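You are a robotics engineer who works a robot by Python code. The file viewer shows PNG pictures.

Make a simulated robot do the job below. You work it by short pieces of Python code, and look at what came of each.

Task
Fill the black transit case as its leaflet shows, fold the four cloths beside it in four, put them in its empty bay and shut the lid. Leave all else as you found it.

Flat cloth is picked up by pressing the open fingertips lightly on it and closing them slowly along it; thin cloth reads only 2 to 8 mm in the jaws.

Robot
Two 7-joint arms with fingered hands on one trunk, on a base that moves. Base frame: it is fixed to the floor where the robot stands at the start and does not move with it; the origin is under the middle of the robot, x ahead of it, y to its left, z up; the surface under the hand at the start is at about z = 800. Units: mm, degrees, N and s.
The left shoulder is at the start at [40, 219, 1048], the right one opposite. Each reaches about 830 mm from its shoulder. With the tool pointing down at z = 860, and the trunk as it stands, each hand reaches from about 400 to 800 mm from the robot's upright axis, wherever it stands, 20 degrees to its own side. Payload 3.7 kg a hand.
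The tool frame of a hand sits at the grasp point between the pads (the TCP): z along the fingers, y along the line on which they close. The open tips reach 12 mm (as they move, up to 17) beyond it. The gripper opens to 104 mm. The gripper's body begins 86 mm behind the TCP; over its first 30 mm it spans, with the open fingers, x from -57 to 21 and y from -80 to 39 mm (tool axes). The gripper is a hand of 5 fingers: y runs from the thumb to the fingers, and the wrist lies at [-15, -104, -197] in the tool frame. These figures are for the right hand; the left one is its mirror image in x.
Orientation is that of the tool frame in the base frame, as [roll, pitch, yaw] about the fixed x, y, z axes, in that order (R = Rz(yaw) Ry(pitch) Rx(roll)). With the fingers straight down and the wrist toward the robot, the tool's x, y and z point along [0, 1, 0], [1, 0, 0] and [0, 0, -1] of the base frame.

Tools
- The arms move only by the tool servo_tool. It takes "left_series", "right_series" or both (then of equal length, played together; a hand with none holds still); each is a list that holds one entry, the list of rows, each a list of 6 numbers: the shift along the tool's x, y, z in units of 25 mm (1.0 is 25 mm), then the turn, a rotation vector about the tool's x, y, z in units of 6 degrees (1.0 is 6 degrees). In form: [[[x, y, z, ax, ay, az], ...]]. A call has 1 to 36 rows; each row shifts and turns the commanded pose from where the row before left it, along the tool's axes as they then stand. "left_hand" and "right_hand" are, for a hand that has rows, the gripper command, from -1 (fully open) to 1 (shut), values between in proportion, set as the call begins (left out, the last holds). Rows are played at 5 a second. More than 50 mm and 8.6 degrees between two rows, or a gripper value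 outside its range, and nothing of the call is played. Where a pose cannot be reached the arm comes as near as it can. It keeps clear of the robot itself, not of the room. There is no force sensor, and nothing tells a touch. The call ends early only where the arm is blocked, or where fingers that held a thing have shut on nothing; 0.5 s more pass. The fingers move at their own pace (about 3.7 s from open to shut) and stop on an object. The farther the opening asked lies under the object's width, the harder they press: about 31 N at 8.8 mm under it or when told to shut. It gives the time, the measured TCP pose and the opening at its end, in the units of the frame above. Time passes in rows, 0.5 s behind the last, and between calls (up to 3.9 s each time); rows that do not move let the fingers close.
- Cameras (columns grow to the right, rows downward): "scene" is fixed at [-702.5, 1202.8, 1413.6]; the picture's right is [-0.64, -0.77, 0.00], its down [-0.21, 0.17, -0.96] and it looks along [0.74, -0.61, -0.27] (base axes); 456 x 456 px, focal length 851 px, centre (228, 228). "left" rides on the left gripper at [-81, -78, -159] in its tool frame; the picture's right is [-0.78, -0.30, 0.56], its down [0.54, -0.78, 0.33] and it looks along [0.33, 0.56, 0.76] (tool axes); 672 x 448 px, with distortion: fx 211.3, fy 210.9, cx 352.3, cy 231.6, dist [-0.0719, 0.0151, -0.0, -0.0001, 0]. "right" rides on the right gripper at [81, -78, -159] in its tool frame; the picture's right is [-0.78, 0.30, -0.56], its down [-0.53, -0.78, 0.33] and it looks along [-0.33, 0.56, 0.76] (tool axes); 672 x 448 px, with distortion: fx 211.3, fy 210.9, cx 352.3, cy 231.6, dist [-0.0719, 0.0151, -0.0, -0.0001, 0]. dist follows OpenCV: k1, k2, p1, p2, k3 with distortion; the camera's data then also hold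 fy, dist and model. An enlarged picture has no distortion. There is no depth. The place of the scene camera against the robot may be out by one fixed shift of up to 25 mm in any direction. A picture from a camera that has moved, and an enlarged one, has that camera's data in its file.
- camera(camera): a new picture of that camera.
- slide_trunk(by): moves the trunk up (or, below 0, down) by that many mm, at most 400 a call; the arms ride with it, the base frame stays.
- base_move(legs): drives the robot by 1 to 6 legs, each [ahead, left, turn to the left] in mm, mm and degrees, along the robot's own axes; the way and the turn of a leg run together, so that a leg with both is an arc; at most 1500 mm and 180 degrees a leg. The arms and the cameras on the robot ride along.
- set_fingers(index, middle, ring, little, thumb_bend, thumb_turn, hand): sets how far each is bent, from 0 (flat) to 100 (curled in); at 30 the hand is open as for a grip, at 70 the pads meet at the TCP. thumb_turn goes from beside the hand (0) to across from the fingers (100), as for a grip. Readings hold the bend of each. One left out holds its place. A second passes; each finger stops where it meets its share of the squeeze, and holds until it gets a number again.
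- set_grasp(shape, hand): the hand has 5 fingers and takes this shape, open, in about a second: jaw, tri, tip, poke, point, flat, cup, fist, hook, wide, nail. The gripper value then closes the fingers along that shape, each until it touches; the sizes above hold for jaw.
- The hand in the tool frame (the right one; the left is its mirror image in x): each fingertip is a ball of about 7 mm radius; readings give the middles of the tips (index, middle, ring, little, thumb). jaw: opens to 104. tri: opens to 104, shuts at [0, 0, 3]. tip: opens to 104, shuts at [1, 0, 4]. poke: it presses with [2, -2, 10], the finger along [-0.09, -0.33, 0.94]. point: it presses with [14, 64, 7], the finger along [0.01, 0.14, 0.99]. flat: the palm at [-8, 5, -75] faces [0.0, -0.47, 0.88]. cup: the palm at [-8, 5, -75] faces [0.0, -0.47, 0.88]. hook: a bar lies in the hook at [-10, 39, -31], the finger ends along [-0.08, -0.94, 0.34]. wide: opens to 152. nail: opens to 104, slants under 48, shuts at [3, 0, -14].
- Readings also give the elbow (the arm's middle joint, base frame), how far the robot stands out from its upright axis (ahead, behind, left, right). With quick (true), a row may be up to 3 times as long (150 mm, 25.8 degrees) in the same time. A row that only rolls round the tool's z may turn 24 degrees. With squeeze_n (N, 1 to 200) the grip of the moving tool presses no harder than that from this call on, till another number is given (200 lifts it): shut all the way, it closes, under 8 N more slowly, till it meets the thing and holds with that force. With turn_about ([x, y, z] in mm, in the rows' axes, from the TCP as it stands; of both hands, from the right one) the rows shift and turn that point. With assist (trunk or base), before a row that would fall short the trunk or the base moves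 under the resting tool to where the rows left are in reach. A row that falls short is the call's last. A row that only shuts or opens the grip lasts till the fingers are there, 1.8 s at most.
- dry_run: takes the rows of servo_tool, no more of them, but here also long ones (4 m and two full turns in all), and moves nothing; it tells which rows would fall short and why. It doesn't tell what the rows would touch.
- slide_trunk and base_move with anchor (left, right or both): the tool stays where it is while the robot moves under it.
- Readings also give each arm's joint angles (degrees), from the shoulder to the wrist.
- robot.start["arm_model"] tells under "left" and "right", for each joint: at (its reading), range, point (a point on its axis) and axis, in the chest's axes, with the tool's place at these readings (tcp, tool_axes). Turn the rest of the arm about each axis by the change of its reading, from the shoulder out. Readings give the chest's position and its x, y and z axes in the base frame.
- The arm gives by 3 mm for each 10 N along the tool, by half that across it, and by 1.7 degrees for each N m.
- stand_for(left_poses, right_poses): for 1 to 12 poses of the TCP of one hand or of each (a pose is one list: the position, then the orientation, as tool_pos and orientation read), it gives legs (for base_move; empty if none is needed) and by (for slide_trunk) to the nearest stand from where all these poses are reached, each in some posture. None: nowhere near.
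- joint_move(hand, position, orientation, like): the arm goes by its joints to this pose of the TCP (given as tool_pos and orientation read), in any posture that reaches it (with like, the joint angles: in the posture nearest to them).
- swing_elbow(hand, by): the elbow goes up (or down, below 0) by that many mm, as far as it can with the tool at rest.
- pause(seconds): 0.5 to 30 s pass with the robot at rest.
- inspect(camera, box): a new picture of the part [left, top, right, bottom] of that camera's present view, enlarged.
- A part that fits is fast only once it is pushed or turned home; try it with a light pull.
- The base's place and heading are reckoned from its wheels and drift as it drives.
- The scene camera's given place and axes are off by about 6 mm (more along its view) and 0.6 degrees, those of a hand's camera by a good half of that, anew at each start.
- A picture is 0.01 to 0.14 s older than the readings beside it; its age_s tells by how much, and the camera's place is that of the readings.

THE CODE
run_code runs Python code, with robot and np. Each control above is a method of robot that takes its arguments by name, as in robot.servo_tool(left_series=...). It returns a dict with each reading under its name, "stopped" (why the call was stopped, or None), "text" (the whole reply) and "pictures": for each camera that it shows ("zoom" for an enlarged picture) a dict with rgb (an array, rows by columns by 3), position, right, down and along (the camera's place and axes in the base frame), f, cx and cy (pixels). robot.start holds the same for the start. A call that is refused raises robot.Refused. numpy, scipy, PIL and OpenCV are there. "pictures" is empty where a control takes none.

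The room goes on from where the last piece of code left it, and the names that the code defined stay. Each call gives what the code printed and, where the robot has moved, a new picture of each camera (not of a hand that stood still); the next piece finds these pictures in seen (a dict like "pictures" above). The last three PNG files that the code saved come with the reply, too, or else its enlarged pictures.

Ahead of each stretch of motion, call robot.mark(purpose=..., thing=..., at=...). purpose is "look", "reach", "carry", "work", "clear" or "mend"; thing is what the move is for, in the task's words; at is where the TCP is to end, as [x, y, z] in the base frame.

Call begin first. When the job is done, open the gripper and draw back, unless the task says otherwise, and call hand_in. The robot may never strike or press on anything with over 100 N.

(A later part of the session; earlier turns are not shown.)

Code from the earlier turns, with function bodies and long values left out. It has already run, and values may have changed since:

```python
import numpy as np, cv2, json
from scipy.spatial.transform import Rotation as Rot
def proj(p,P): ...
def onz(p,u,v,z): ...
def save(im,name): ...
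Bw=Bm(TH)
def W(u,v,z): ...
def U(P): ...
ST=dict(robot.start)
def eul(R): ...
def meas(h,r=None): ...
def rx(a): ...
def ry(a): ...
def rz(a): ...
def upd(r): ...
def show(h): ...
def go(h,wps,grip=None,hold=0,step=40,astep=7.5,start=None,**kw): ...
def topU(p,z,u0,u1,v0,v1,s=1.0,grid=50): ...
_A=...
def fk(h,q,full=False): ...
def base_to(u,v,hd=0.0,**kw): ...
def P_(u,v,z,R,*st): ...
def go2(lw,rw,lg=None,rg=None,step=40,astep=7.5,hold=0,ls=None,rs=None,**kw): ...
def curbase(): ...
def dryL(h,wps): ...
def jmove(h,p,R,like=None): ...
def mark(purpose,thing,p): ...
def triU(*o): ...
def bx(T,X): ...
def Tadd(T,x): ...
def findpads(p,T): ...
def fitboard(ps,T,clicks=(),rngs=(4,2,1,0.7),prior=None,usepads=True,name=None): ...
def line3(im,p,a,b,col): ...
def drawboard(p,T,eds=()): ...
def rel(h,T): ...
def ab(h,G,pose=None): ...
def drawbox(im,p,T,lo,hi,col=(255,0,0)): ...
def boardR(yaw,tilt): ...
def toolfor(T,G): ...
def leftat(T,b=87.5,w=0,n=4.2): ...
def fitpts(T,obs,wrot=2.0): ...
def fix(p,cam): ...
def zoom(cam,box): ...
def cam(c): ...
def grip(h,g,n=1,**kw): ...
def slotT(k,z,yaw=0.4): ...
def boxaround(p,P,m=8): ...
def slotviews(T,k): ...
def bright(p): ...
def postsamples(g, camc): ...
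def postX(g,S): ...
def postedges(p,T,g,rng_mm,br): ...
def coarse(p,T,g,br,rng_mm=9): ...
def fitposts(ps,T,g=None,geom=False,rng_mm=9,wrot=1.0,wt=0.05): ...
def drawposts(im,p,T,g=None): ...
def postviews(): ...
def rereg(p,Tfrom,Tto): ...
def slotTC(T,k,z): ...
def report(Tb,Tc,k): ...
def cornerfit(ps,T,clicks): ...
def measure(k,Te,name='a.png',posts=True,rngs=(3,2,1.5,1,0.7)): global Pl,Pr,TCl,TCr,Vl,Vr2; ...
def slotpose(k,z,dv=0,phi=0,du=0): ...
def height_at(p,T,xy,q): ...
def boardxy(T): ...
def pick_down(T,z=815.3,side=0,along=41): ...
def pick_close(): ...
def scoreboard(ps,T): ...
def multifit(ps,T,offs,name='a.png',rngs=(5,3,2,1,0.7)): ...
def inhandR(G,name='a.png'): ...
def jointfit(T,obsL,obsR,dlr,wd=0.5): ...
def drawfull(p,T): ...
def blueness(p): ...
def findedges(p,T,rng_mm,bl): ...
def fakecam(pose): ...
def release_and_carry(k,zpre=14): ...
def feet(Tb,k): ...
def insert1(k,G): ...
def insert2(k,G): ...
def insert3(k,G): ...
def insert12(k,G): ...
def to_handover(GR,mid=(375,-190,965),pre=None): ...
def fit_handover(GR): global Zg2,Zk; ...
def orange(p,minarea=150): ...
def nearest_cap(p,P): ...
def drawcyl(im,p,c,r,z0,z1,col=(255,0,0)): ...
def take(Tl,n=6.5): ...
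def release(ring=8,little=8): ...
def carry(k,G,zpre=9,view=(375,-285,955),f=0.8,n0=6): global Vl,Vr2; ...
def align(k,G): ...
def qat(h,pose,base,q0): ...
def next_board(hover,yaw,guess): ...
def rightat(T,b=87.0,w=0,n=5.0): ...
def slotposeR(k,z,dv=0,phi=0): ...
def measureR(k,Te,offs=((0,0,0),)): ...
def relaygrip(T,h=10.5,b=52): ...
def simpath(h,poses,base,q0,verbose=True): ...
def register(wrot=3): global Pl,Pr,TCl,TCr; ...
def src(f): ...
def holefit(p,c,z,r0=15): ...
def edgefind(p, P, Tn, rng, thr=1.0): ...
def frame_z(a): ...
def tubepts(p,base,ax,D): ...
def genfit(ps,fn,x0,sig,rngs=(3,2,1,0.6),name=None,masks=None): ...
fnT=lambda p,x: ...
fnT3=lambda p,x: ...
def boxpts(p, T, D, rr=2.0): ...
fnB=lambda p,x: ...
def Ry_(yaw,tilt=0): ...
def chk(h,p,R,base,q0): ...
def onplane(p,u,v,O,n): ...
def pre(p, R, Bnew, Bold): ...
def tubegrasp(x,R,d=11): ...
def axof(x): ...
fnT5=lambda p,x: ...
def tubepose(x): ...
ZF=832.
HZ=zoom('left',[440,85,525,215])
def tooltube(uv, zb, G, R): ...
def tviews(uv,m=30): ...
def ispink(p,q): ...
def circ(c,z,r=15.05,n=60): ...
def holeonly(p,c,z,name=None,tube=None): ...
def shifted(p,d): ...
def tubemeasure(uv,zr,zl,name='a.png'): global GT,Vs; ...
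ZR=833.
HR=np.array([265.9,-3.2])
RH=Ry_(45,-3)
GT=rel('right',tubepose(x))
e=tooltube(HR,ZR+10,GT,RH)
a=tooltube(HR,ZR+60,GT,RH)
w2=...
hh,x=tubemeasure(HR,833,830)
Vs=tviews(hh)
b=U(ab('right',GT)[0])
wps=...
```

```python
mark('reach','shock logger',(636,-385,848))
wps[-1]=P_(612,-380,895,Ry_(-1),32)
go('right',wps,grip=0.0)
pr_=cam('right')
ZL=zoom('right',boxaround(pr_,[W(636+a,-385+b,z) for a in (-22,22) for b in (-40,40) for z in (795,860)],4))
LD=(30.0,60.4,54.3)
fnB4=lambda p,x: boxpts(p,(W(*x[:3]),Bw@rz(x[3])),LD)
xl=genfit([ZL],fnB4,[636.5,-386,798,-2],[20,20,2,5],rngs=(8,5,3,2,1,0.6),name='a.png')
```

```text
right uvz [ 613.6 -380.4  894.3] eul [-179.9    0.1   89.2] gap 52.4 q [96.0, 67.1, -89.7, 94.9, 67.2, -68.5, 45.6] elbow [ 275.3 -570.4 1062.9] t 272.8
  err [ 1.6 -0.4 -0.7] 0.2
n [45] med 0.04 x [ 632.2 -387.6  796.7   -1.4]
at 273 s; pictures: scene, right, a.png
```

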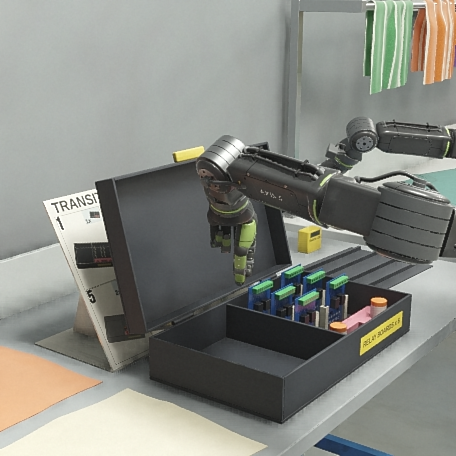

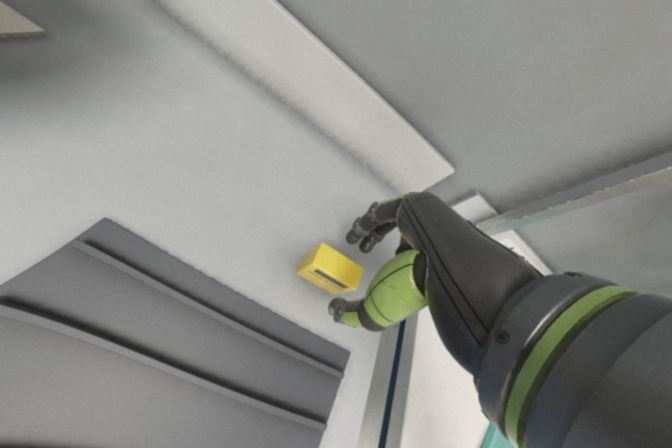

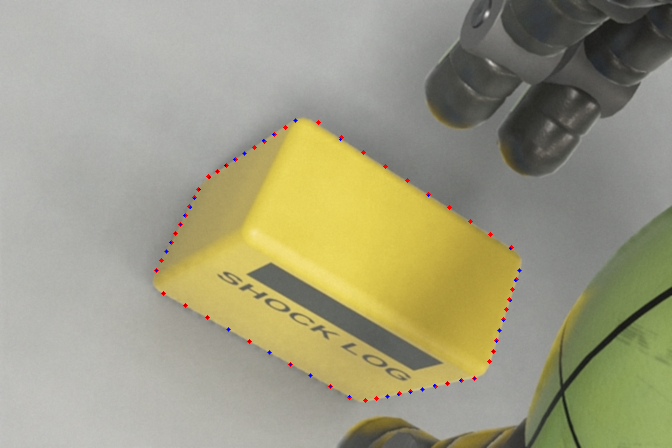

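```python
RL=Ry_(xl[3]);gL=np.array([xl[0],xl[1],xl[2]+LD[2]-8])-RL[:,1]*2.0+RL[:,0]*1.0
go('right',[P_(gL[0]-2,gL[1],gL[2]+28,RL,20),P_(*gL,RL,11)],grip=0.12)
print(ST['right_fingertips'])
ZL=zoom('right',[275,190,425,335]);xl2=genfit([ZL],fnB4,xl,[5,5,2,3],name='b.png')
c=rel('right',(W(xl2[0],xl2[1],xl2[2]+LD[2]),np.eye(3)))[0];print(c)
if abs(c[1]-2)<3:
    upd(robot.set_fingers(hand='right',index=64,middle=64,thumb_bend=65));print(ST['right_finger_gap'],ST['right_bend'],ST['right_fingertips'])
    fnB6=lambda p,x: boxpts(p,(W(*x[:3]),Bw@rz(x[3])@ry(x[4])@rx(x[5])),LD)
    t=np.array(ST['right_fingertips']);yc=((t[0,1]+t[1,1])/2+t[4,1])/2
    ZL=zoom('right',[275,190,425,335]);xl3=genfit([ZL],fnB6,[xl2[0]+yc-c[1],xl2[1],xl2[2],xl2[3],0,0],[5,5,1,5,3,3],rngs=(4,3,2,1,0.6),name='a.png')
```

```text
right uvz [ 630.  -385.8  842.7] eul [-179.8    0.1   88.7] gap 46.5 q [89.8, 65.6, -90.9, 90.8, 64.0, -61.6, 46.6] elbow [ 282.9 -564.3 1046.9] t 274.8
  err [-0.2  0.8 -0.3] 0.2
[[8.1, 30.7, 4.2], [-8.9, 30.1, 4.5], [-24.9, -7.3, -55.5], [-36.2, -8.3, -61.6], [-0.1, -30.5, 2.0]]
n [33] med 0.07 x [ 632.2 -387.3  795.2   -1.3]
[-1.5  2.3 -6.8]
26.7 [57.0, 58.0, 95.0, 96.0, 64.0, 100.0] [[6.5, 21.9, 5.5], [-12.4, 20.6, 5.3], [-24.9, -7.3, -55.5], [-36.2, -8.3, -61.6], [1.4, -18.5, 4.3]]
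n [36] med 0.04 x [ 633.9 -387.7  794.3   -4.7    0.    -0.3]
at 276 s; pictures: scene, right, b.png, a.png
```

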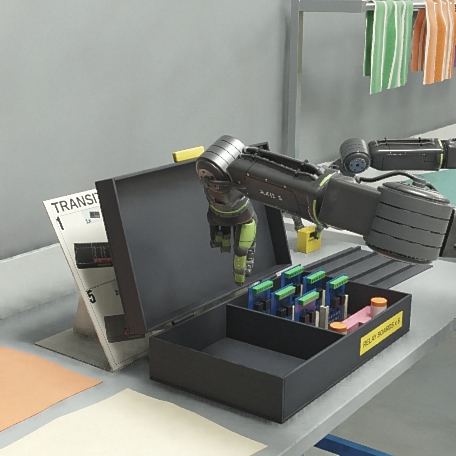

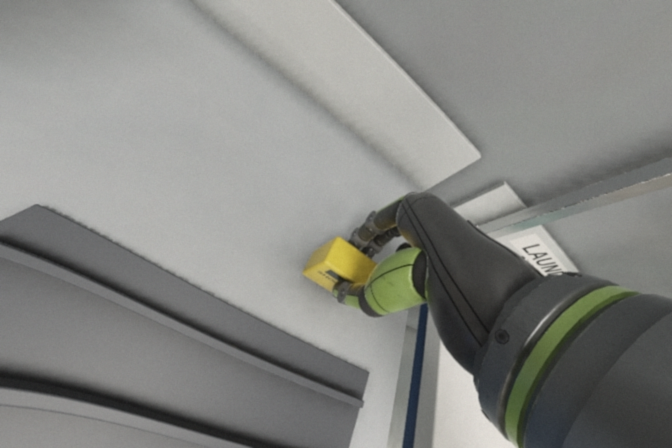

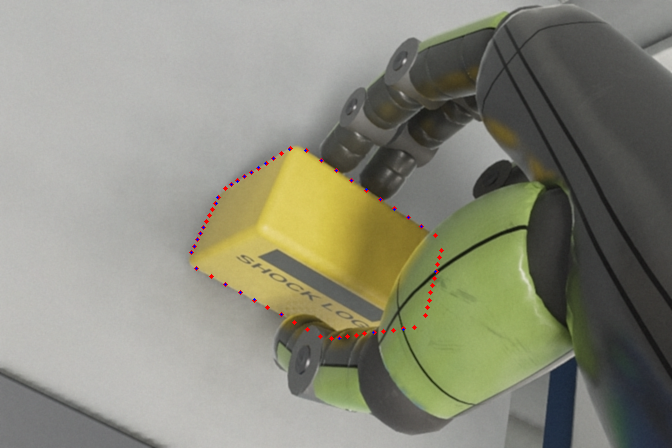

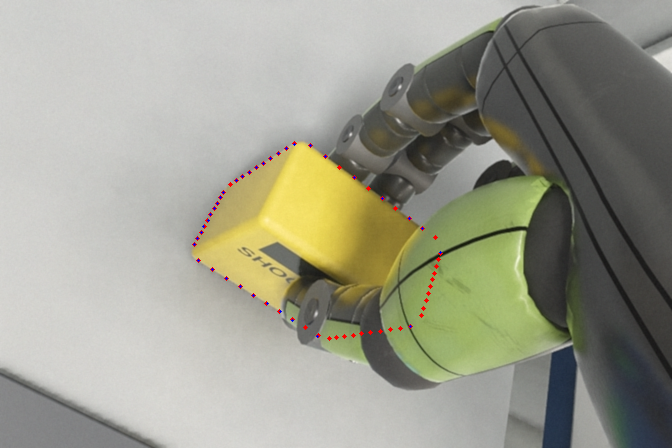

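```python
def logpose(x): return (W(*x[:3]),Bw@rz(x[3])@ry(x[4])@rx(x[5]))
def logx(T):
    a=Rot.from_matrix(Bw.T@T[1]).as_euler('ZYX',degrees=True);return np.r_[U(T[0]),a]
GLg=rel('right',logpose(xl3))
SL=np.array([264.0,72.6])
def toollog(uv,zb,yaw=0): return toolfor((W(uv[0],uv[1],zb),Bw@rz(yaw)),GLg)
e=toollog(SL,ZR+10);a=toollog(SL,ZR+62)
w1=[P_(629,-385,858,RL,8),P_(612,-372,880,RL,16)]
w2=[P_(500,-280,920,Ry_(1),38),(W(325,-110,952),a[1],42),(W(266,-5,952),a[1],38),(a[0]+Bw@[0,-12,2],a[1],32),(e[0]+[0,0,28],e[1],18),e+(14,)]
print(U(e[0]),eul(e[1]));dryL('right',w1+w2+[toollog(SL,ZR-27)])
mark('carry','shock logger',U(e[0]))
go('right',w1);print(ST['right_finger_gap'],ST['right_fingertips'])
ZL=zoom('right',[275,190,425,335]);x0=logx(ab('right',GLg));print(x0)
x=genfit([ZL],fnB6,x0,[5,5,1,5,3,3],rngs=(4,3,2,1,0.6),name='a.png');GLg=rel('right',logpose(x))
```

```text
[259.9  74.2 892. ] [-179.8   -0.2  107.4]
26 every row is in reach
right uvz [ 612.5 -372.   879.9] eul [179.9  -0.2  88.7] gap 26.6 q [95.4, 66.7, -91.5, 96.1, 65.6, -67.0, 48.9] elbow [ 277.7 -569.1 1059.9] t 277.4
  err [ 0.5 -0.  -0.1] 0.2
26.6 [[6.5, 21.9, 5.5], [-12.0, 21.6, 5.4], [-24.9, -7.3, -55.5], [-36.2, -8.3, -61.6], [1.4, -18.5, 4.3]]
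[ 616.7 -373.9  831.    -4.7   -0.3    0. ]
n [29] med 0.02 x [ 616.6 -373.9  832.2   -3.1   -1.2    0.3]
at 277 s; pictures: scene, right, a.png
```

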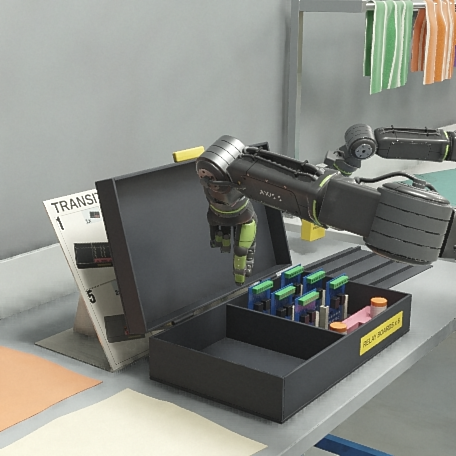

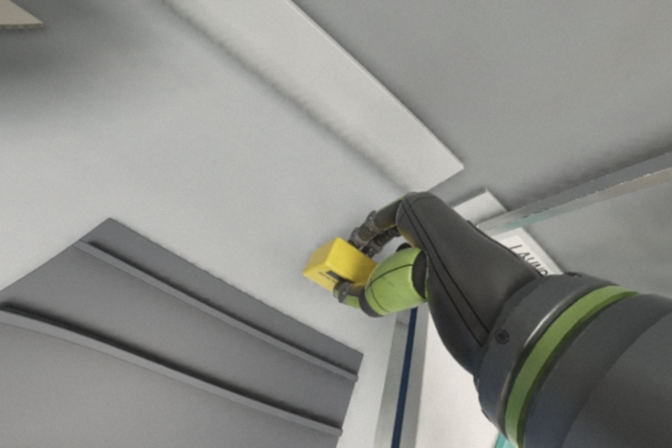

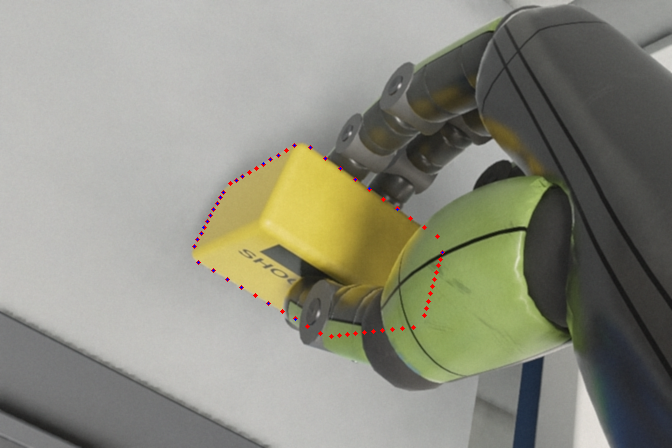

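```python
e=toollog(SL,ZR+10);a=toollog(SL,ZR+62)
w2=[P_(500,-280,920,Ry_(1),38),(W(325,-110,952),a[1],42),(W(266,-5,952),a[1],38),(a[0]+Bw@[0,-12,2],a[1],32),(e[0]+[0,0,28],e[1],18),e+(14,)]
go('right',w2);print(ST['right_finger_gap'],ST['right_fingertips'])
def lviews():
    b=U(ab('right',GLg)[0]);pts=[W(SL[0]+i,SL[1]+j,ZF) for i in (-26,26) for j in (-44,44)]+[W(b[0]+i,b[1]+j,b[2]+58) for i in (-18,18) for j in (-33,33)]
    return [zoom(c,boxaround(cam(c),pts,2)) for c in ('right','left')]
Vs=lviews();save(np.hstack([v['rgb'] for v in Vs]),'a.png')
```

```text
right uvz [261.2  76.2 890.2] eul [-178.9    0.1   91.5] gap 26.6 q [112.8, -12.8, -95.1, 107.5, 81.1, -97.4, 130.5] elbow [ 326.6 -174.2 1164.1] t 282.8
  err [ 0.4  1.7 -0.6] 0.3
26.6 [[6.5, 21.9, 5.5], [-12.0, 21.6, 5.4], [-24.9, -7.3, -55.5], [-36.2, -8.3, -61.6], [0.6, -19.0, 4.2]]
at 283 s; pictures: scene, right, a.png
```

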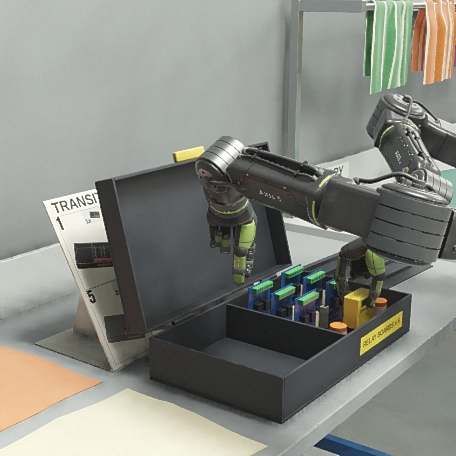

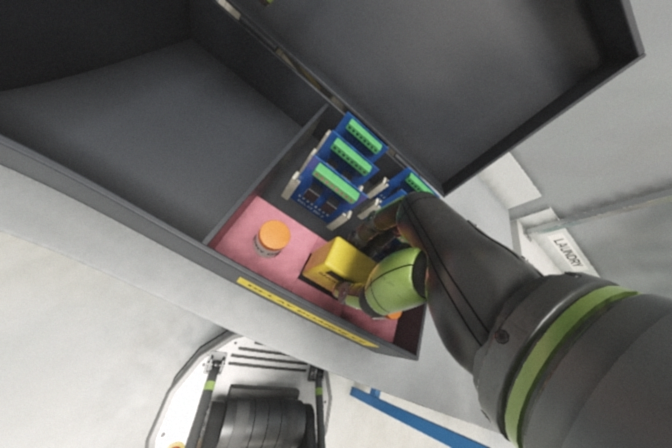

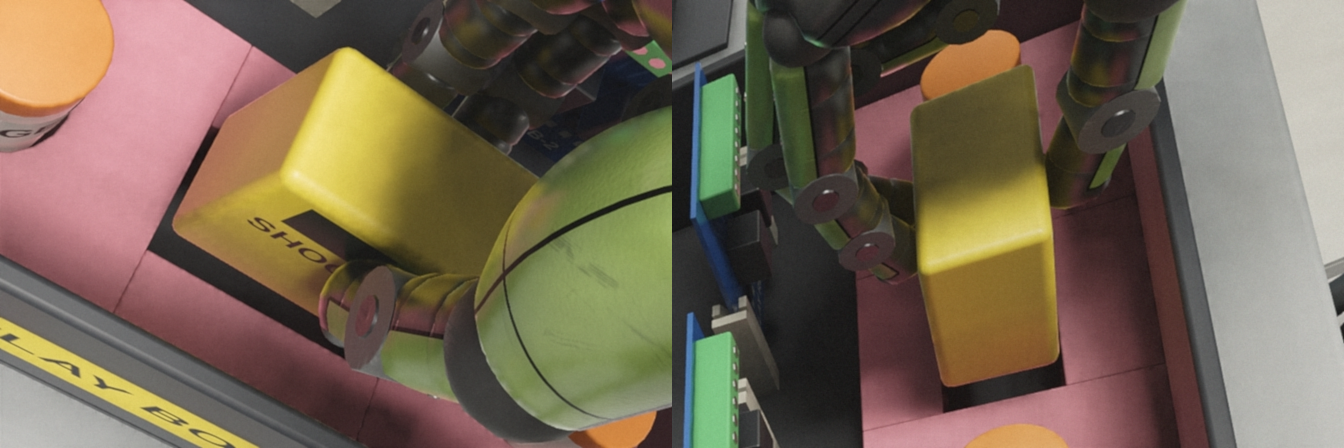

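```python
SD=(32.2,62.5)
def slotpts(x,z):
    R=Bw@rz(x[2]);O=W(x[0],x[1],z);P=[];Tn=[]
    for s in (-1,1):
        for t in np.linspace(-SD[1]/2+2,SD[1]/2-2,20): P.append(O+R@[s*SD[0]/2,t,0]);Tn.append(R[:,1])
        for t in np.linspace(-SD[0]/2+2,SD[0]/2-2,12): P.append(O+R@[t,s*SD[1]/2,0]);Tn.append(R[:,0])
    return np.array(P),np.array(Tn)
def isdark(p,q):
    im=p['rgb'];H,Wd=im.shape[:2];q=np.clip(np.round(q).astype(int),0,[Wd-1,H-1]);c=im[q[:,1],q[:,0]].astype(float);return c.max(1)<70
sl_=genfit([HZ],lambda p,x:slotpts(x,x[3]),[265.5,76,0,830],[10,10,5,10],rngs=(4,3,2,1,0.6))
def slotright(p,x0):
    def mask(P,q):
        C=P.mean(0);d=P-C;d/=np.linalg.norm(d,axis=1)[:,None];return ispink(p,proj(p,P+d*4))&isdark(p,proj(p,P-d*1.5))
    return genfit([p],lambda p,x:slotpts(x,ZR),x0,[10,10,5],rngs=(3,2,1,0.6),masks=[mask],name='b.png')
c=U(onz(Vs[0],148,249,ZR));print(c,U(onz(Vs[0],212,126,ZR)))
sr_=slotright(Vs[0],[c[0]+SD[0]/2,c[1]-SD[1]/2,0])
def logmeasure():
    global GLg
    V1=rereg(Vs[1],(W(sl_[0],sl_[1],sl_[3]),Bw@rz(sl_[2])),(W(sr_[0],sr_[1],ZR),Bw@rz(sr_[2])))
    x=genfit([Vs[0],V1],fnB6,logx(ab('right',GLg)),[5,5,5,5,5,5],rngs=(3,2,1,0.6),name='a.png')
    print('foot-slot',(x[:2]-sr_[:2]).round(1),'h',round(x[2]-ZR,1),'yaw',round(x[3]-sr_[2],1),'tilt',x[4:].round(1));GLg=rel('right',logpose(x));print(GLg[0]);return x
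x=logmeasure()
```

```text
n [54] med 0.13 x [265.7  77.9   0.7 831.8]
[247.  103.2 833. ] [279.  103.4 833. ]
n [28] med 0.04 x [263.2  72.5   0.5]
n [28, 34] med 0.11 x [263.4  74.7 844.9   0.3  -0.3   0.1]
foot-slot [0.1 2.2] h 11.9 yaw -0.3 tilt [-0.3  0.1]
[-1.4  3.  45.2]
at 283 s; pictures: b.png, a.png
```

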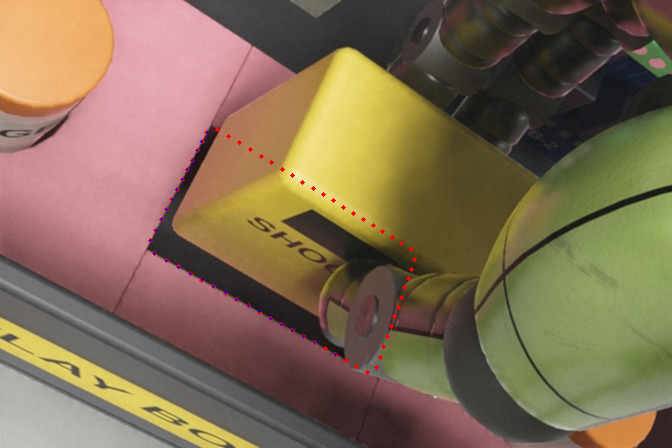

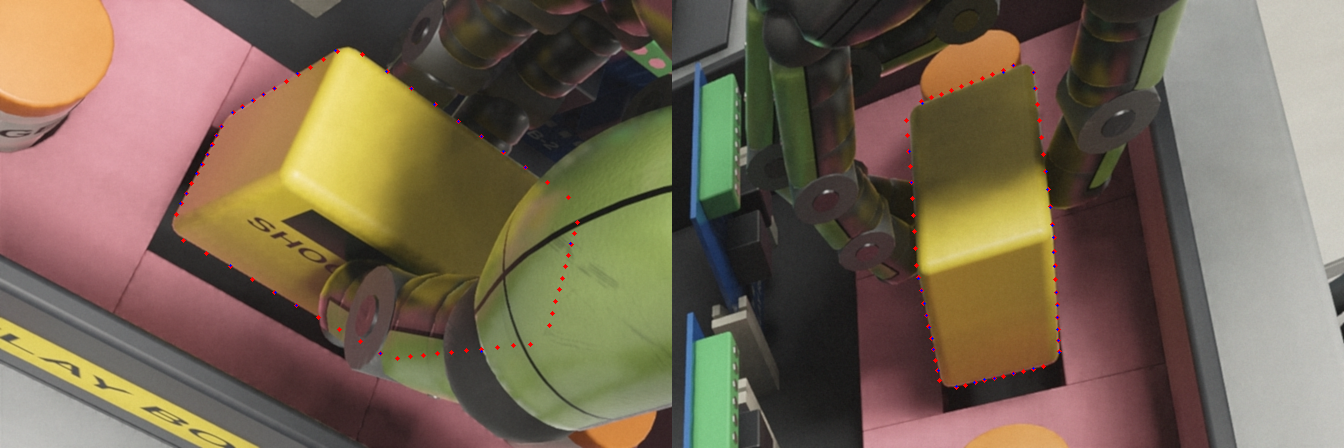

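```python
SL=sr_[:2]+[0.2,0.2];YS=sr_[2]
mark('work','shock logger',U(toollog(SL,ZR-27,YS)[0]))
go('right',[toollog(SL,ZR+4,YS)+(4.5,),toollog(SL,ZR-8,YS)+(3,)],astep=2)
print(ST['right_fingertips'],logx(ab('right',GLg)))
Vs=lviews();save(np.hstack([v['rgb'] for v in Vs]),'a.png')
```

```text
right uvz [261.7  73.7 870.6] eul [-178.5    0.4   92. ] gap 26.6 q [107.9, -12.6, -95.5, 108.2, 77.2, -99.3, 130.5] elbow [ 336.3 -172.4 1139.1] t 284.2
  err [ 0.2 -0.6  0.3] 0.4
[[6.5, 21.9, 5.5], [-12.0, 21.6, 5.4], [-24.9, -7.3, -55.5], [-36.2, -8.3, -61.6], [0.6, -19.0, 4.2]] [263.6  72.  825.3   0.8   0.1  -0.3]
at 284 s; pictures: scene, right, a.png
```

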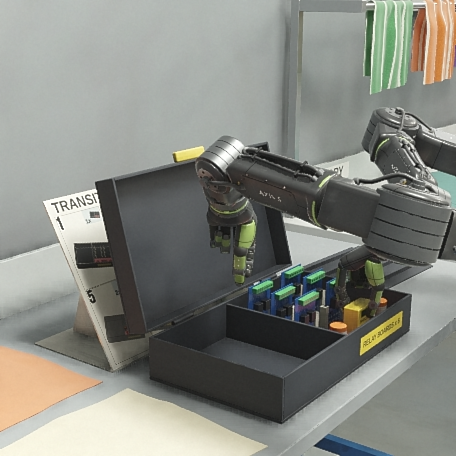

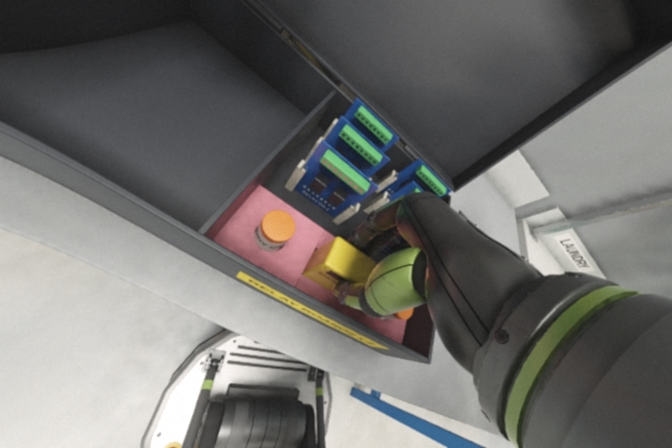

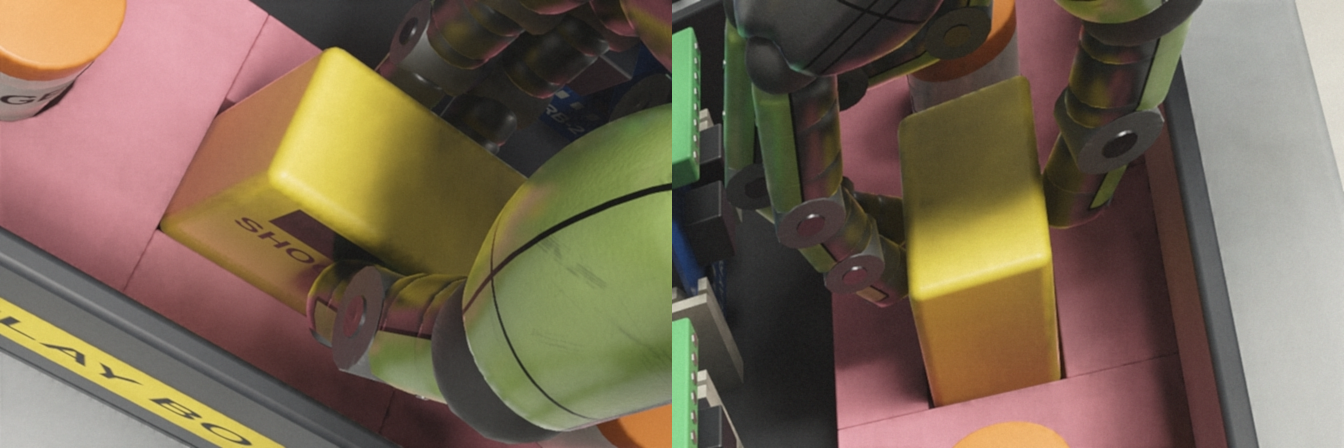

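```python
go('right',[toollog(SL,ZR-21,YS)+(6.5,),toollog(SL,ZR-27.5,YS)+(3.5,)],astep=2)
x=logx(ab('right',GLg));print(x)
if x[2]<ZR-24:
    mark('clear','shock logger',(262,60,950))
    upd(robot.set_fingers(hand='right',index=52,middle=52,thumb_bend=57));print(ST['right_finger_gap'],ST['right_fingertips'])
Vs=lviews();save(np.hstack([v['rgb'] for v in Vs]),'a.png')
```

```text
right uvz [262.2  74.5 851.5] eul [-178.5   -0.2   91.5] gap 26.5 q [102.6, -12.8, -96.2, 108.5, 72.3, -101.4, 131.6] elbow [ 343.1 -170.  1112. ] t 285.5
  err [0.7 0.2 0.7] 0.4
[264.1  73.2 806.2   0.3   0.1   0.3]
42.0 [[7.4, 28.6, 5.0], [-11.6, 29.3, 5.0], [-24.9, -7.3, -55.5], [-36.2, -8.3, -61.6], [0.2, -28.2, 3.1]]
at 287 s; pictures: scene, right, a.png
```

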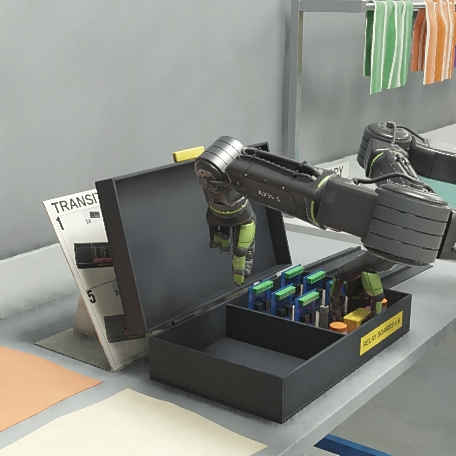

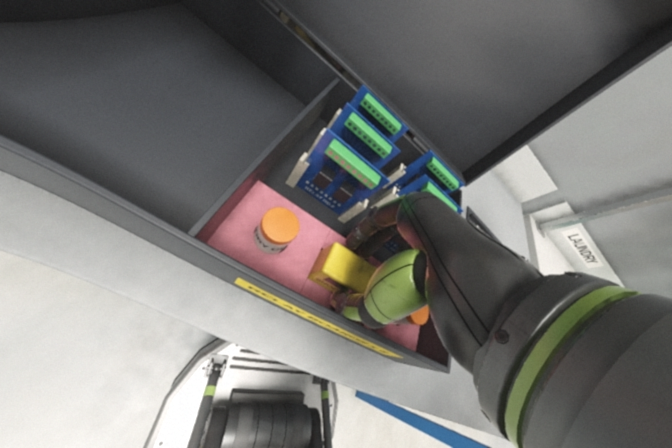

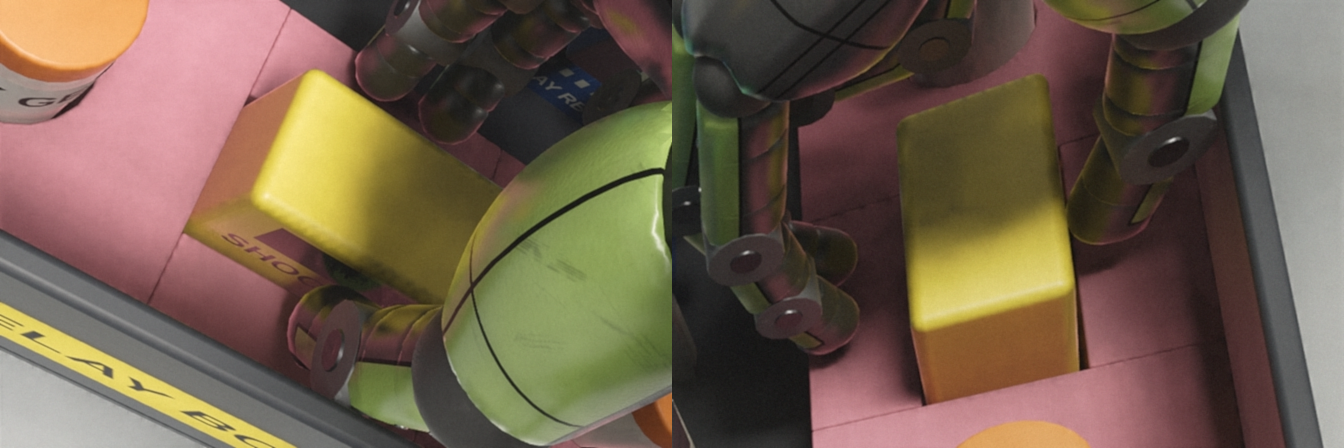

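```python
print(_A['left'][5].tolist());ql=ST['left_joint angles'];qr=ST['right_joint angles'];print(ql,qr,ST['trunk travel left (down, up)'])
def foldposes(u0,u1,v,yaw,H=105,n=9,tilt=(0,0)):
    out=[]
    for t in np.linspace(0,1,n):
        a=np.pi*t;out.append((W((u0+u1)/2-(u1-u0)/2*np.cos(a),v,812+H*np.sin(a)),Bw@Ry_(yaw,tilt[0]+(tilt[1]-tilt[0])*t)))
    return out
for bu,u0,u1 in [(-220,220,465),(-170,220,465),(-120,220,465),(0,530,775),(0,530,680)]:
  for yaw in (0,20,40):
    base=(bu,585,0,1047)
    pl=foldposes(u0,u1,585+115,-yaw);pr=foldposes(u0,u1,585-115,yaw)
    wl,ol=simpath('left',[pl[0]]*3+pl,base,ql);wr,or_=simpath('right',[pr[0]]*3+pr,base,[112,10,-105,110,70,-70,90])
    print(bu,u0,u1,yaw,'L',round(wl),ol[3],ol[-1],'R',round(wr),or_[3],or_[-1])
```

```text
[[-66.0, 170.0], [-23.0, 147.0], [-147.0, 147.0], [2.0, 144.0], [-164.0, 164.0], [-115.0, 115.0], [-172.0, 172.0]]
[-54.1, 116.1, 62.2, 88.7, 134.8, -72.7, -55.3] [102.5, -12.5, -96.5, 108.2, 72.1, -101.4, 131.6] [-285.0, 187.0]
-220 220 465 0 L -1 [-64. 145.  52. 127.  53. -62. 105.] [-64. 145.  48.  92.  71. -35.  72.] R 18 [ 103.   39. -113.  126.   51.  -73.   97.] [  91.   18. -101.   59.   68.  -55.   51.]
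-220 220 465 20 L -1 [-60. 142.  46. 126.  51. -45.  86.] [-64. 145.  46.  89.  86. -25.  41.] R 18 [ 102.   46. -112.  126.   52.  -59.   73.] [ 90.  21. -98.  57.  82. -48.  21.]
-220 220 465 40 L -1 [-58. 139.  42. 122.  62. -28.  57.] [-64. 145.  44.  85. 120. -20.  -7.] R 22 [ 102.   50. -112.  122.   65.  -45.   43.] [ 87.  19. -93.  46. 101. -50. -17.]
-170 220 465 0 L -1 [-64. 145.  53. 137.  50. -69. 112.] [-64. 145.  49.  97.  67. -39.  77.] R 8 [ 104.   39. -114.  136.   49.  -79.  105.] [  94.   26. -104.   78.   63.  -58.   64.]
-170 220 465 20 L -1 [-58. 140.  45. 136.  45. -51.  95.] [-64. 145.  47.  93.  80. -27.  48.] R 8 [ 102.   48. -113.  136.   48.  -64.   81.] [  92.   29. -101.   76.   74.  -49.   35.]
-170 220 465 40 L -1 [-56. 136.  41. 132.  51. -33.  68.] [-64. 145.  45.  89. 113. -21.   1.] R 12 [ 103.   54. -113.  132.   58.  -49.   52.] [ 90.  29. -98.  68.  94. -46.  -2.]
-120 220 465 0 L -1 [-64. 145.  54. 142.  52. -72. 115.] [-64. 145.  50. 103.  64. -44.  83.] R -1 [  92.   40. -102.  142.   48.  -92.  105.] [  92.   32. -100.   92.   56.  -65.   71.]
-120 220 465 20 L -1 [-64. 137.  52. 142.  46. -59.  94.] [-64. 145.  47.  99.  73. -31.  57.] R -1 [  90.   50. -100.  142.   47.  -75.   79.] [ 89.  36. -96.  91.  64. -55.  44.]
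-120 220 465 40 L -1 [-63. 128.  49. 142.  48. -44.  68.] [-64. 145.  45.  94. 104. -22.  11.] R -1 [  98.   57. -109.  142.   52.  -55.   57.] [ 91.  37. -98.  85.  85. -46.  11.]
0 530 775 0 L -1 [-64. 145.  51. 111.  59. -50.  90.] [-64. 145.  47.  85.  75. -29.  65.] R -1 [ 101.   35. -111.  106.   56.  -65.   84.] [  90.    3. -114.   24.   98.  -46.   27.]
0 530 775 20 L -1 [-64. 145.  48. 107.  65. -36.  68.] [-64. 145.  45.  82.  93. -21.  33.] R -1 [ 100.   40. -110.  105.   62.  -51.   59.] [ 86.   7. -98.  24. 100. -47.  -4.]
0 530 775 40 L -1 [-64. 145.  46. 101.  90. -24.  27.] [-64. 145.  44.  79. 128. -19. -16.] R -1 [ 100.   42. -111.  100.   80.  -40.   25.] [ 83.   9. -85.  24. 104. -53. -32.]
0 530 680 0 L -1 [-64. 145.  51. 111.  59. -50.  90.] [-64. 145.  48.  92.  70. -35.  72.] R 32 [ 101.   35. -111.  106.   56.  -65.   84.] [  91.   19. -101.   61.   67.  -56.   53.]
0 530 680 20 L -1 [-64. 145.  48. 107.  65. -36.  68.] [-64. 145.  46.  89.  85. -25.  42.] R 32 [ 100.   40. -110.  105.   62.  -51.   59.] [ 90.  22. -98.  59.  81. -48.  22.]
0 530 680 40 L -1 [-64. 145.  46. 101.  90. -24.  27.] [-64. 145.  44.  85. 119. -20.  -6.] R 30 [ 100.   42. -111.  100.   80.  -40.   25.] [ 87.  21. -93.  49. 100. -49. -15.]
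at 287 s; pictures: none, as the robot has not moved
```

```python
B0=curbase();B1=(-190,585,0,B0[3])
RPp=pre((165,540,965),Ry_(5),B1,B0);print(U(RPp[0]))
pr=meas('right')
wps=[(pr[0]+[0,0,32],pr[1],12),(pr[0]+Bw@[2,-8,80],pr[1],25),RPp+(35,)]
dryL('right',wps)
go('right',wps)
Zc=zoom('left',[340,60,540,230]);save(Zc['rgb'],'a.png')
```

```text
[343.3 -79.9 965. ]
10 every row is in reach
right uvz [339.1 -78.3 966.3] eul [-179.9    0.3  109. ] gap 56.4 q [115.4, 28.8, -86.6, 131.7, 80.4, -91.8, 97.4] elbow [ 356.3 -398.1 1172.1] t 289.4
  err [-4.2  1.6  1.3] 0.7
at 289 s; pictures: scene, right, a.png
```

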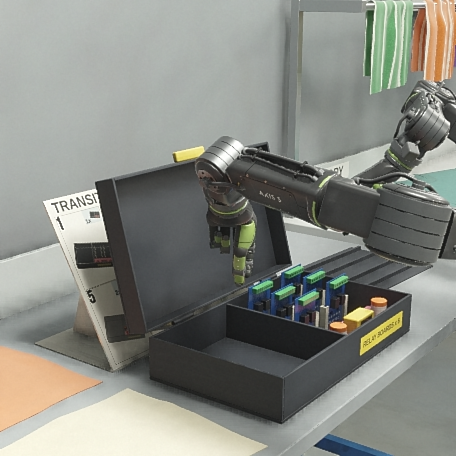

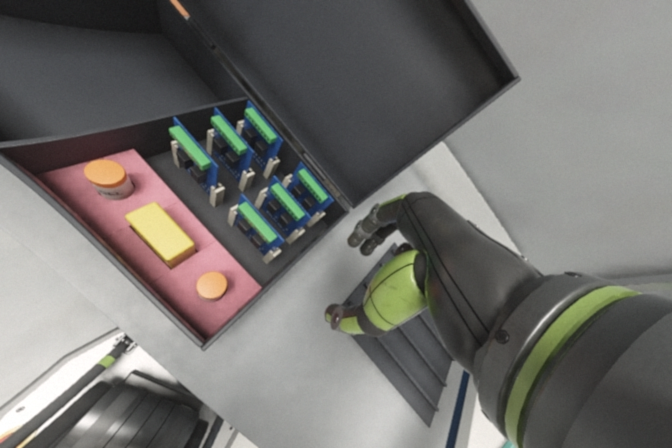

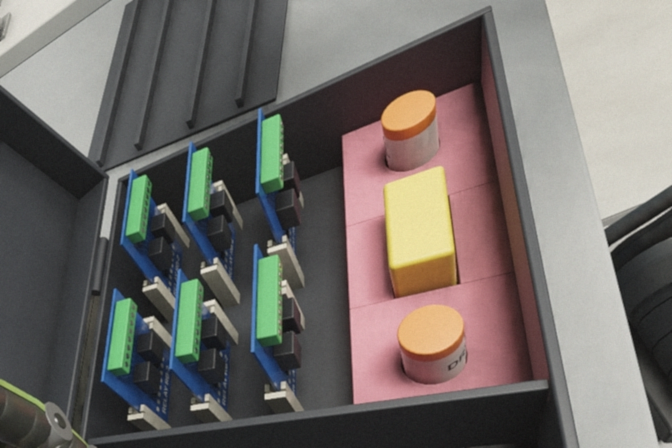

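```python
print(ST['right_bend'],ST['right_fingertips'])
mark('reach','cloth',(165,540,965))
base_to(-190,585,0);show('left');show('right');print(curbase())
Cl,Cr=cam('left'),cam('right')
save(np.hstack([topU(Cl,799,150,900,380,1100,0.9),topU(Cr,799,150,900,380,1100,0.9)]),'a.png')
```

```text
[52.0, 52.0, 95.0, 96.0, 48.0, 99.0] [[5.9, 31.0, 3.9], [-10.9, 31.0, 4.1], [-24.9, -7.3, -55.5], [-36.2, -8.3, -61.6], [1.5, -40.6, 1.3]]
None [-322.1, 520.6, 14.1] [-186.6  583.1    0. ] [530.0, 400.0, 560.0, 410.0] [-321.5, 523.3, 1046.9]
left uvz [278.9 888.9 964.7] eul [179.8   0.   16.5] gap 25.6 q [-54.3, 116.3, 62.2, 88.3, 134.9, -72.7, -55.5] elbow [ -15.9 1081.1 1131.1] t 293.7
right uvz [168.2 545.9 966.1] eul [-179.9    0.3   95.9] gap 56.4 q [115.5, 28.9, -86.6, 131.9, 80.5, -91.9, 97.5] elbow [ 114.1  231.3 1172. ] t 293.7
(np.float64(-185.35234803042678), np.float64(585.5336429955221), np.float64(0.09999999999999964), np.float64(1046.9))
at 294 s; pictures: scene, right, left, a.png
```

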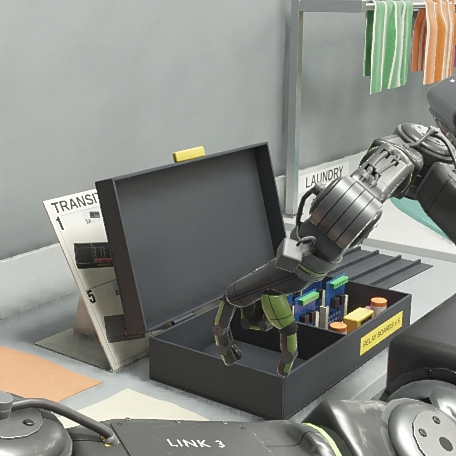

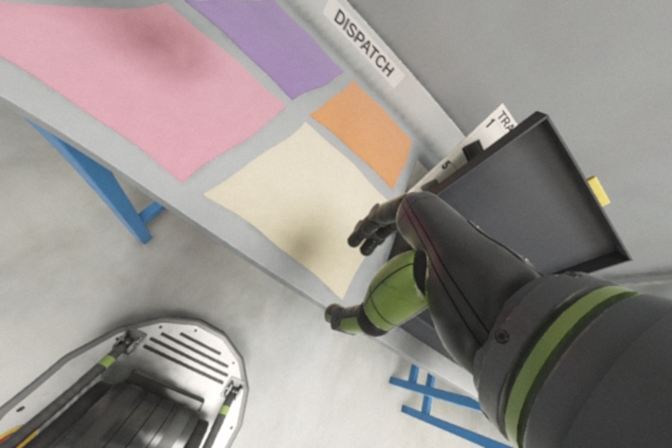

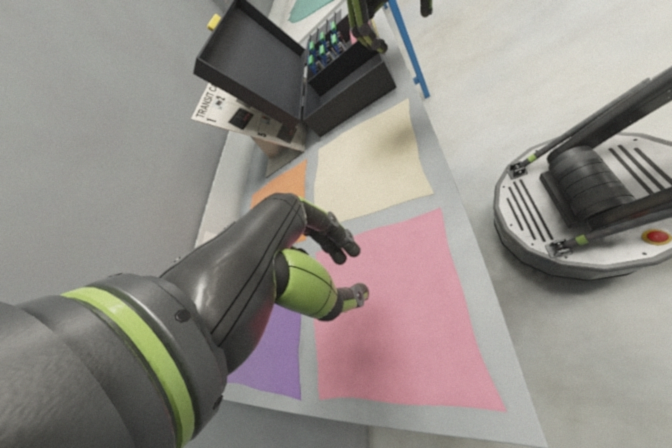

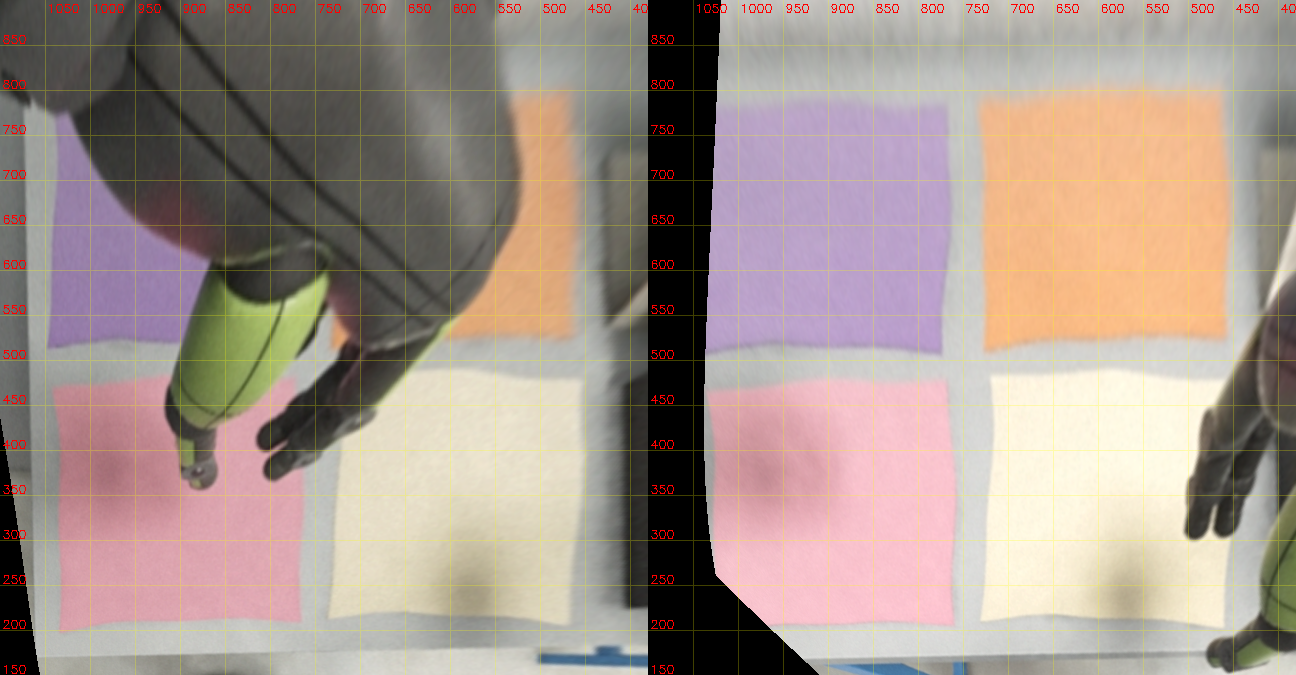

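```python
b=curbase();ql=np.array(ST['left_joint angles'])
def jsim(h,qa,qb,base):
    out=[]
    for t in np.linspace(0,1,11):
        p,R,P,A=fk(h,qa+(qb-qa)*t,True);Rb=rz(base[2]);o=np.array([base[0],base[1],base[3]])
        print(round(t,1),(Rb@p+o).round(0),'z-axis',(Rb@R[:,2]).round(2),'elbow',(Rb@P[3]+o).round(0))
for tgt in [(240,715,900),(240,730,960)]:
  for q3 in ([110,40,-115,125,55,-60,80],):
    w,o=simpath('left',[P_(*tgt,Ry_(-15))]*3,b,q3);print(tgt,w,o[-1]);jsim('left',ql,o[-1],b)
```

```text
(240, 715, 900) 14.38550179568631 [ 116.   50. -108.  130.   69.  -66.   71.]
0.0 [280. 886. 967.] z-axis [ 0. -0. -1.] elbow [ -14. 1079. 1132.]
0.1 [253. 950. 963.] z-axis [-0.1  0.1 -1. ] elbow [ -63. 1096. 1136.]
0.2 [226. 989. 946.] z-axis [-0.1  0.  -1. ] elbow [-102. 1109. 1118.]
0.3 [208. 996. 918.] z-axis [-0.2 -0.1 -1. ] elbow [-125. 1117. 1087.]
0.4 [206. 974. 890.] z-axis [-0.2 -0.2 -1. ] elbow [-126. 1120. 1050.]
0.5 [215. 928. 872.] z-axis [-0.2 -0.2 -0.9] elbow [-107. 1117. 1019.]
0.6 [228. 868. 866.] z-axis [-0.2 -0.3 -0.9] elbow [ -72. 1108. 1002.]
0.7 [236. 806. 872.] z-axis [-0.2 -0.3 -0.9] elbow [ -29. 1095. 1006.]
0.8 [238. 753. 882.] z-axis [-0.2 -0.2 -1. ] elbow [  13. 1077. 1032.]
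0.9 [236. 721. 892.] z-axis [-0.1 -0.1 -1. ] elbow [  42. 1057. 1078.]
1.0 [237. 715. 902.] z-axis [ 0.  0. -1.] elbow [  53. 1033. 1139.]
(240, 730, 960) 17.399660495673643 [ 124.   52. -106.  127.   81.  -68.   63.]
0.0 [280. 886. 967.] z-axis [ 0. -0. -1.] elbow [ -14. 1079. 1132.]
0.1 [254. 947. 972.] z-axis [-0.1  0.1 -1. ] elbow [ -63. 1096. 1138.]
0.2 [228. 983. 963.] z-axis [-0.1  0.  -1. ] elbow [-103. 1109. 1122.]
0.3 [212. 991. 943.] z-axis [-0.1 -0.1 -1. ] elbow [-126. 1117. 1091.]
0.4 [210. 970. 923.] z-axis [-0.2 -0.2 -1. ] elbow [-128. 1120. 1056.]
0.5 [219. 926. 910.] z-axis [-0.2 -0.3 -0.9] elbow [-109. 1117. 1027.]
0.6 [231. 869. 910.] z-axis [-0.2 -0.3 -0.9] elbow [ -74. 1110. 1013.]
0.7 [238. 809. 920.] z-axis [-0.2 -0.3 -0.9] elbow [ -32. 1098. 1020.]
0.8 [238. 760. 933.] z-axis [-0.2 -0.2 -0.9] elbow [   6. 1082. 1050.]
0.9 [236. 731. 944.] z-axis [-0.1 -0.1 -1. ] elbow [  29. 1062. 1100.]
1.0 [237. 728. 956.] z-axis [-0.  0. -1.] elbow [  31. 1041. 1162.]
at 294 s; pictures: none, as the robot has not moved
```

```python
Z1=zoom('right',[190,160,360,305]);Z2=zoom('right',[150,140,260,215])
save(np.hstack([Z1['rgb'],Z2['rgb']]),'a.png')
Z3=zoom('left',[290,90,450,235]);save(np.hstack([topU(Z1,799,180,400,440,760,2),topU(Z3,799,180,400,440,760,2)]),'b.png')
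print(triU((Cr,342,298),(Cl,408,98)),triU((Cr,204,194),(Cl,434,193)),triU((Cr,181,181),(Cl,442,209)))
```

```text
(array([207.2, 458.3, 791.4]), [0.6, 0.6]) (array([213.5, 732. , 792.6]), [0.6, 0.6]) (array([208.9, 765.8, 791.3]), [0.9, 0.9])
at 294 s; pictures: a.png, b.png
```

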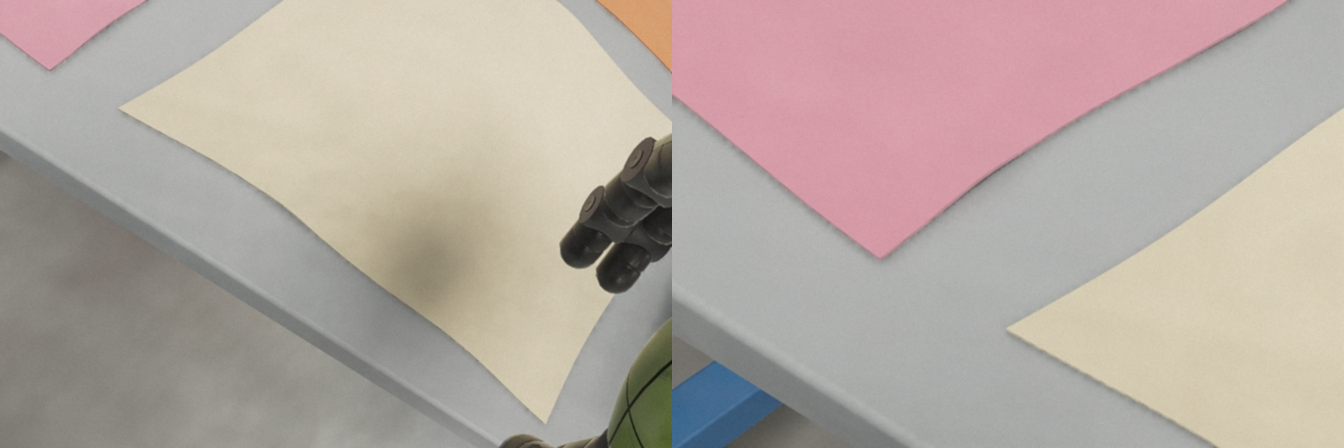

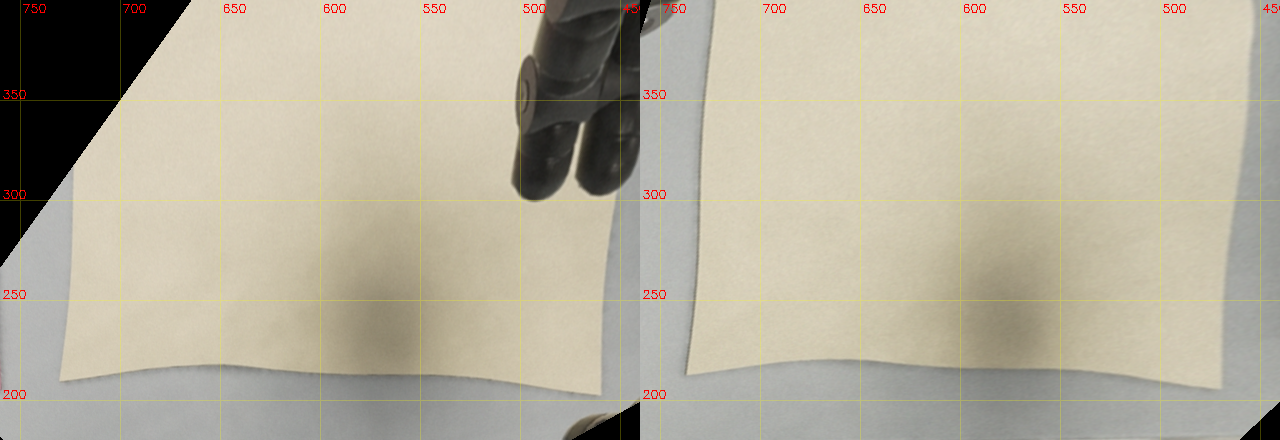

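```python
YW=15
mark('reach','cloth',(238,710,810))
r=jmove('left',(238,714,900),Ry_(-YW),like=[108,45,-108,128,60,-66,75])
go2([P_(238,712,850,Ry_(-YW))],[P_(232,484,850,Ry_(YW))],lg=0.15,rg=0.15,step=30,squeeze_n=30)
print(ST['left_fingertips'],ST['right_fingertips'])
Cl2,Cr2=cam('left'),cam('right')
Zl=zoom('left',[290,215,420,350]);Zr=zoom('right',[285,215,415,350])
save(np.hstack([Zl['rgb'],Zr['rgb']]),'a.png')
```

```text
None
left uvz [238.3 714.7 900.4] eul [179.9   0.   74.9] gap 25.6 q [110.7, 50.2, -101.9, 129.8, 68.0, -69.6, 70.3] elbow [  57.3 1035.9 1120. ] t 299.5
left uvz [237.7 710.9 849.6] eul [-180.     0.    74.8] gap 43.7 q [103.5, 49.5, -105.2, 130.8, 57.3, -67.3, 74.8] elbow [  67.9 1033.3 1094. ] t 301.0
  err [-0.3 -1.1 -0.4] 0.2
right uvz [231.9 483.7 850.1] eul [-180.     0.1  104.9] gap 44.0 q [99.2, 45.6, -100.1, 131.3, 56.0, -72.8, 78.2] elbow [  89.   153.9 1081.9] t 301.0
  err [-0.1 -0.3  0.1] 0.1
[[-8.6, 28.8, 4.5], [9.4, 28.8, 4.4], [24.9, -7.6, -56.2], [36.8, -7.8, -61.9], [0.5, -30.3, 3.2]] [[9.3, 28.8, 4.7], [-9.8, 29.4, 4.0], [-25.7, -7.2, -55.3], [-36.2, -8.3, -61.6], [0.9, -30.4, 3.2]]
at 301 s; pictures: scene, right, left, a.png
```

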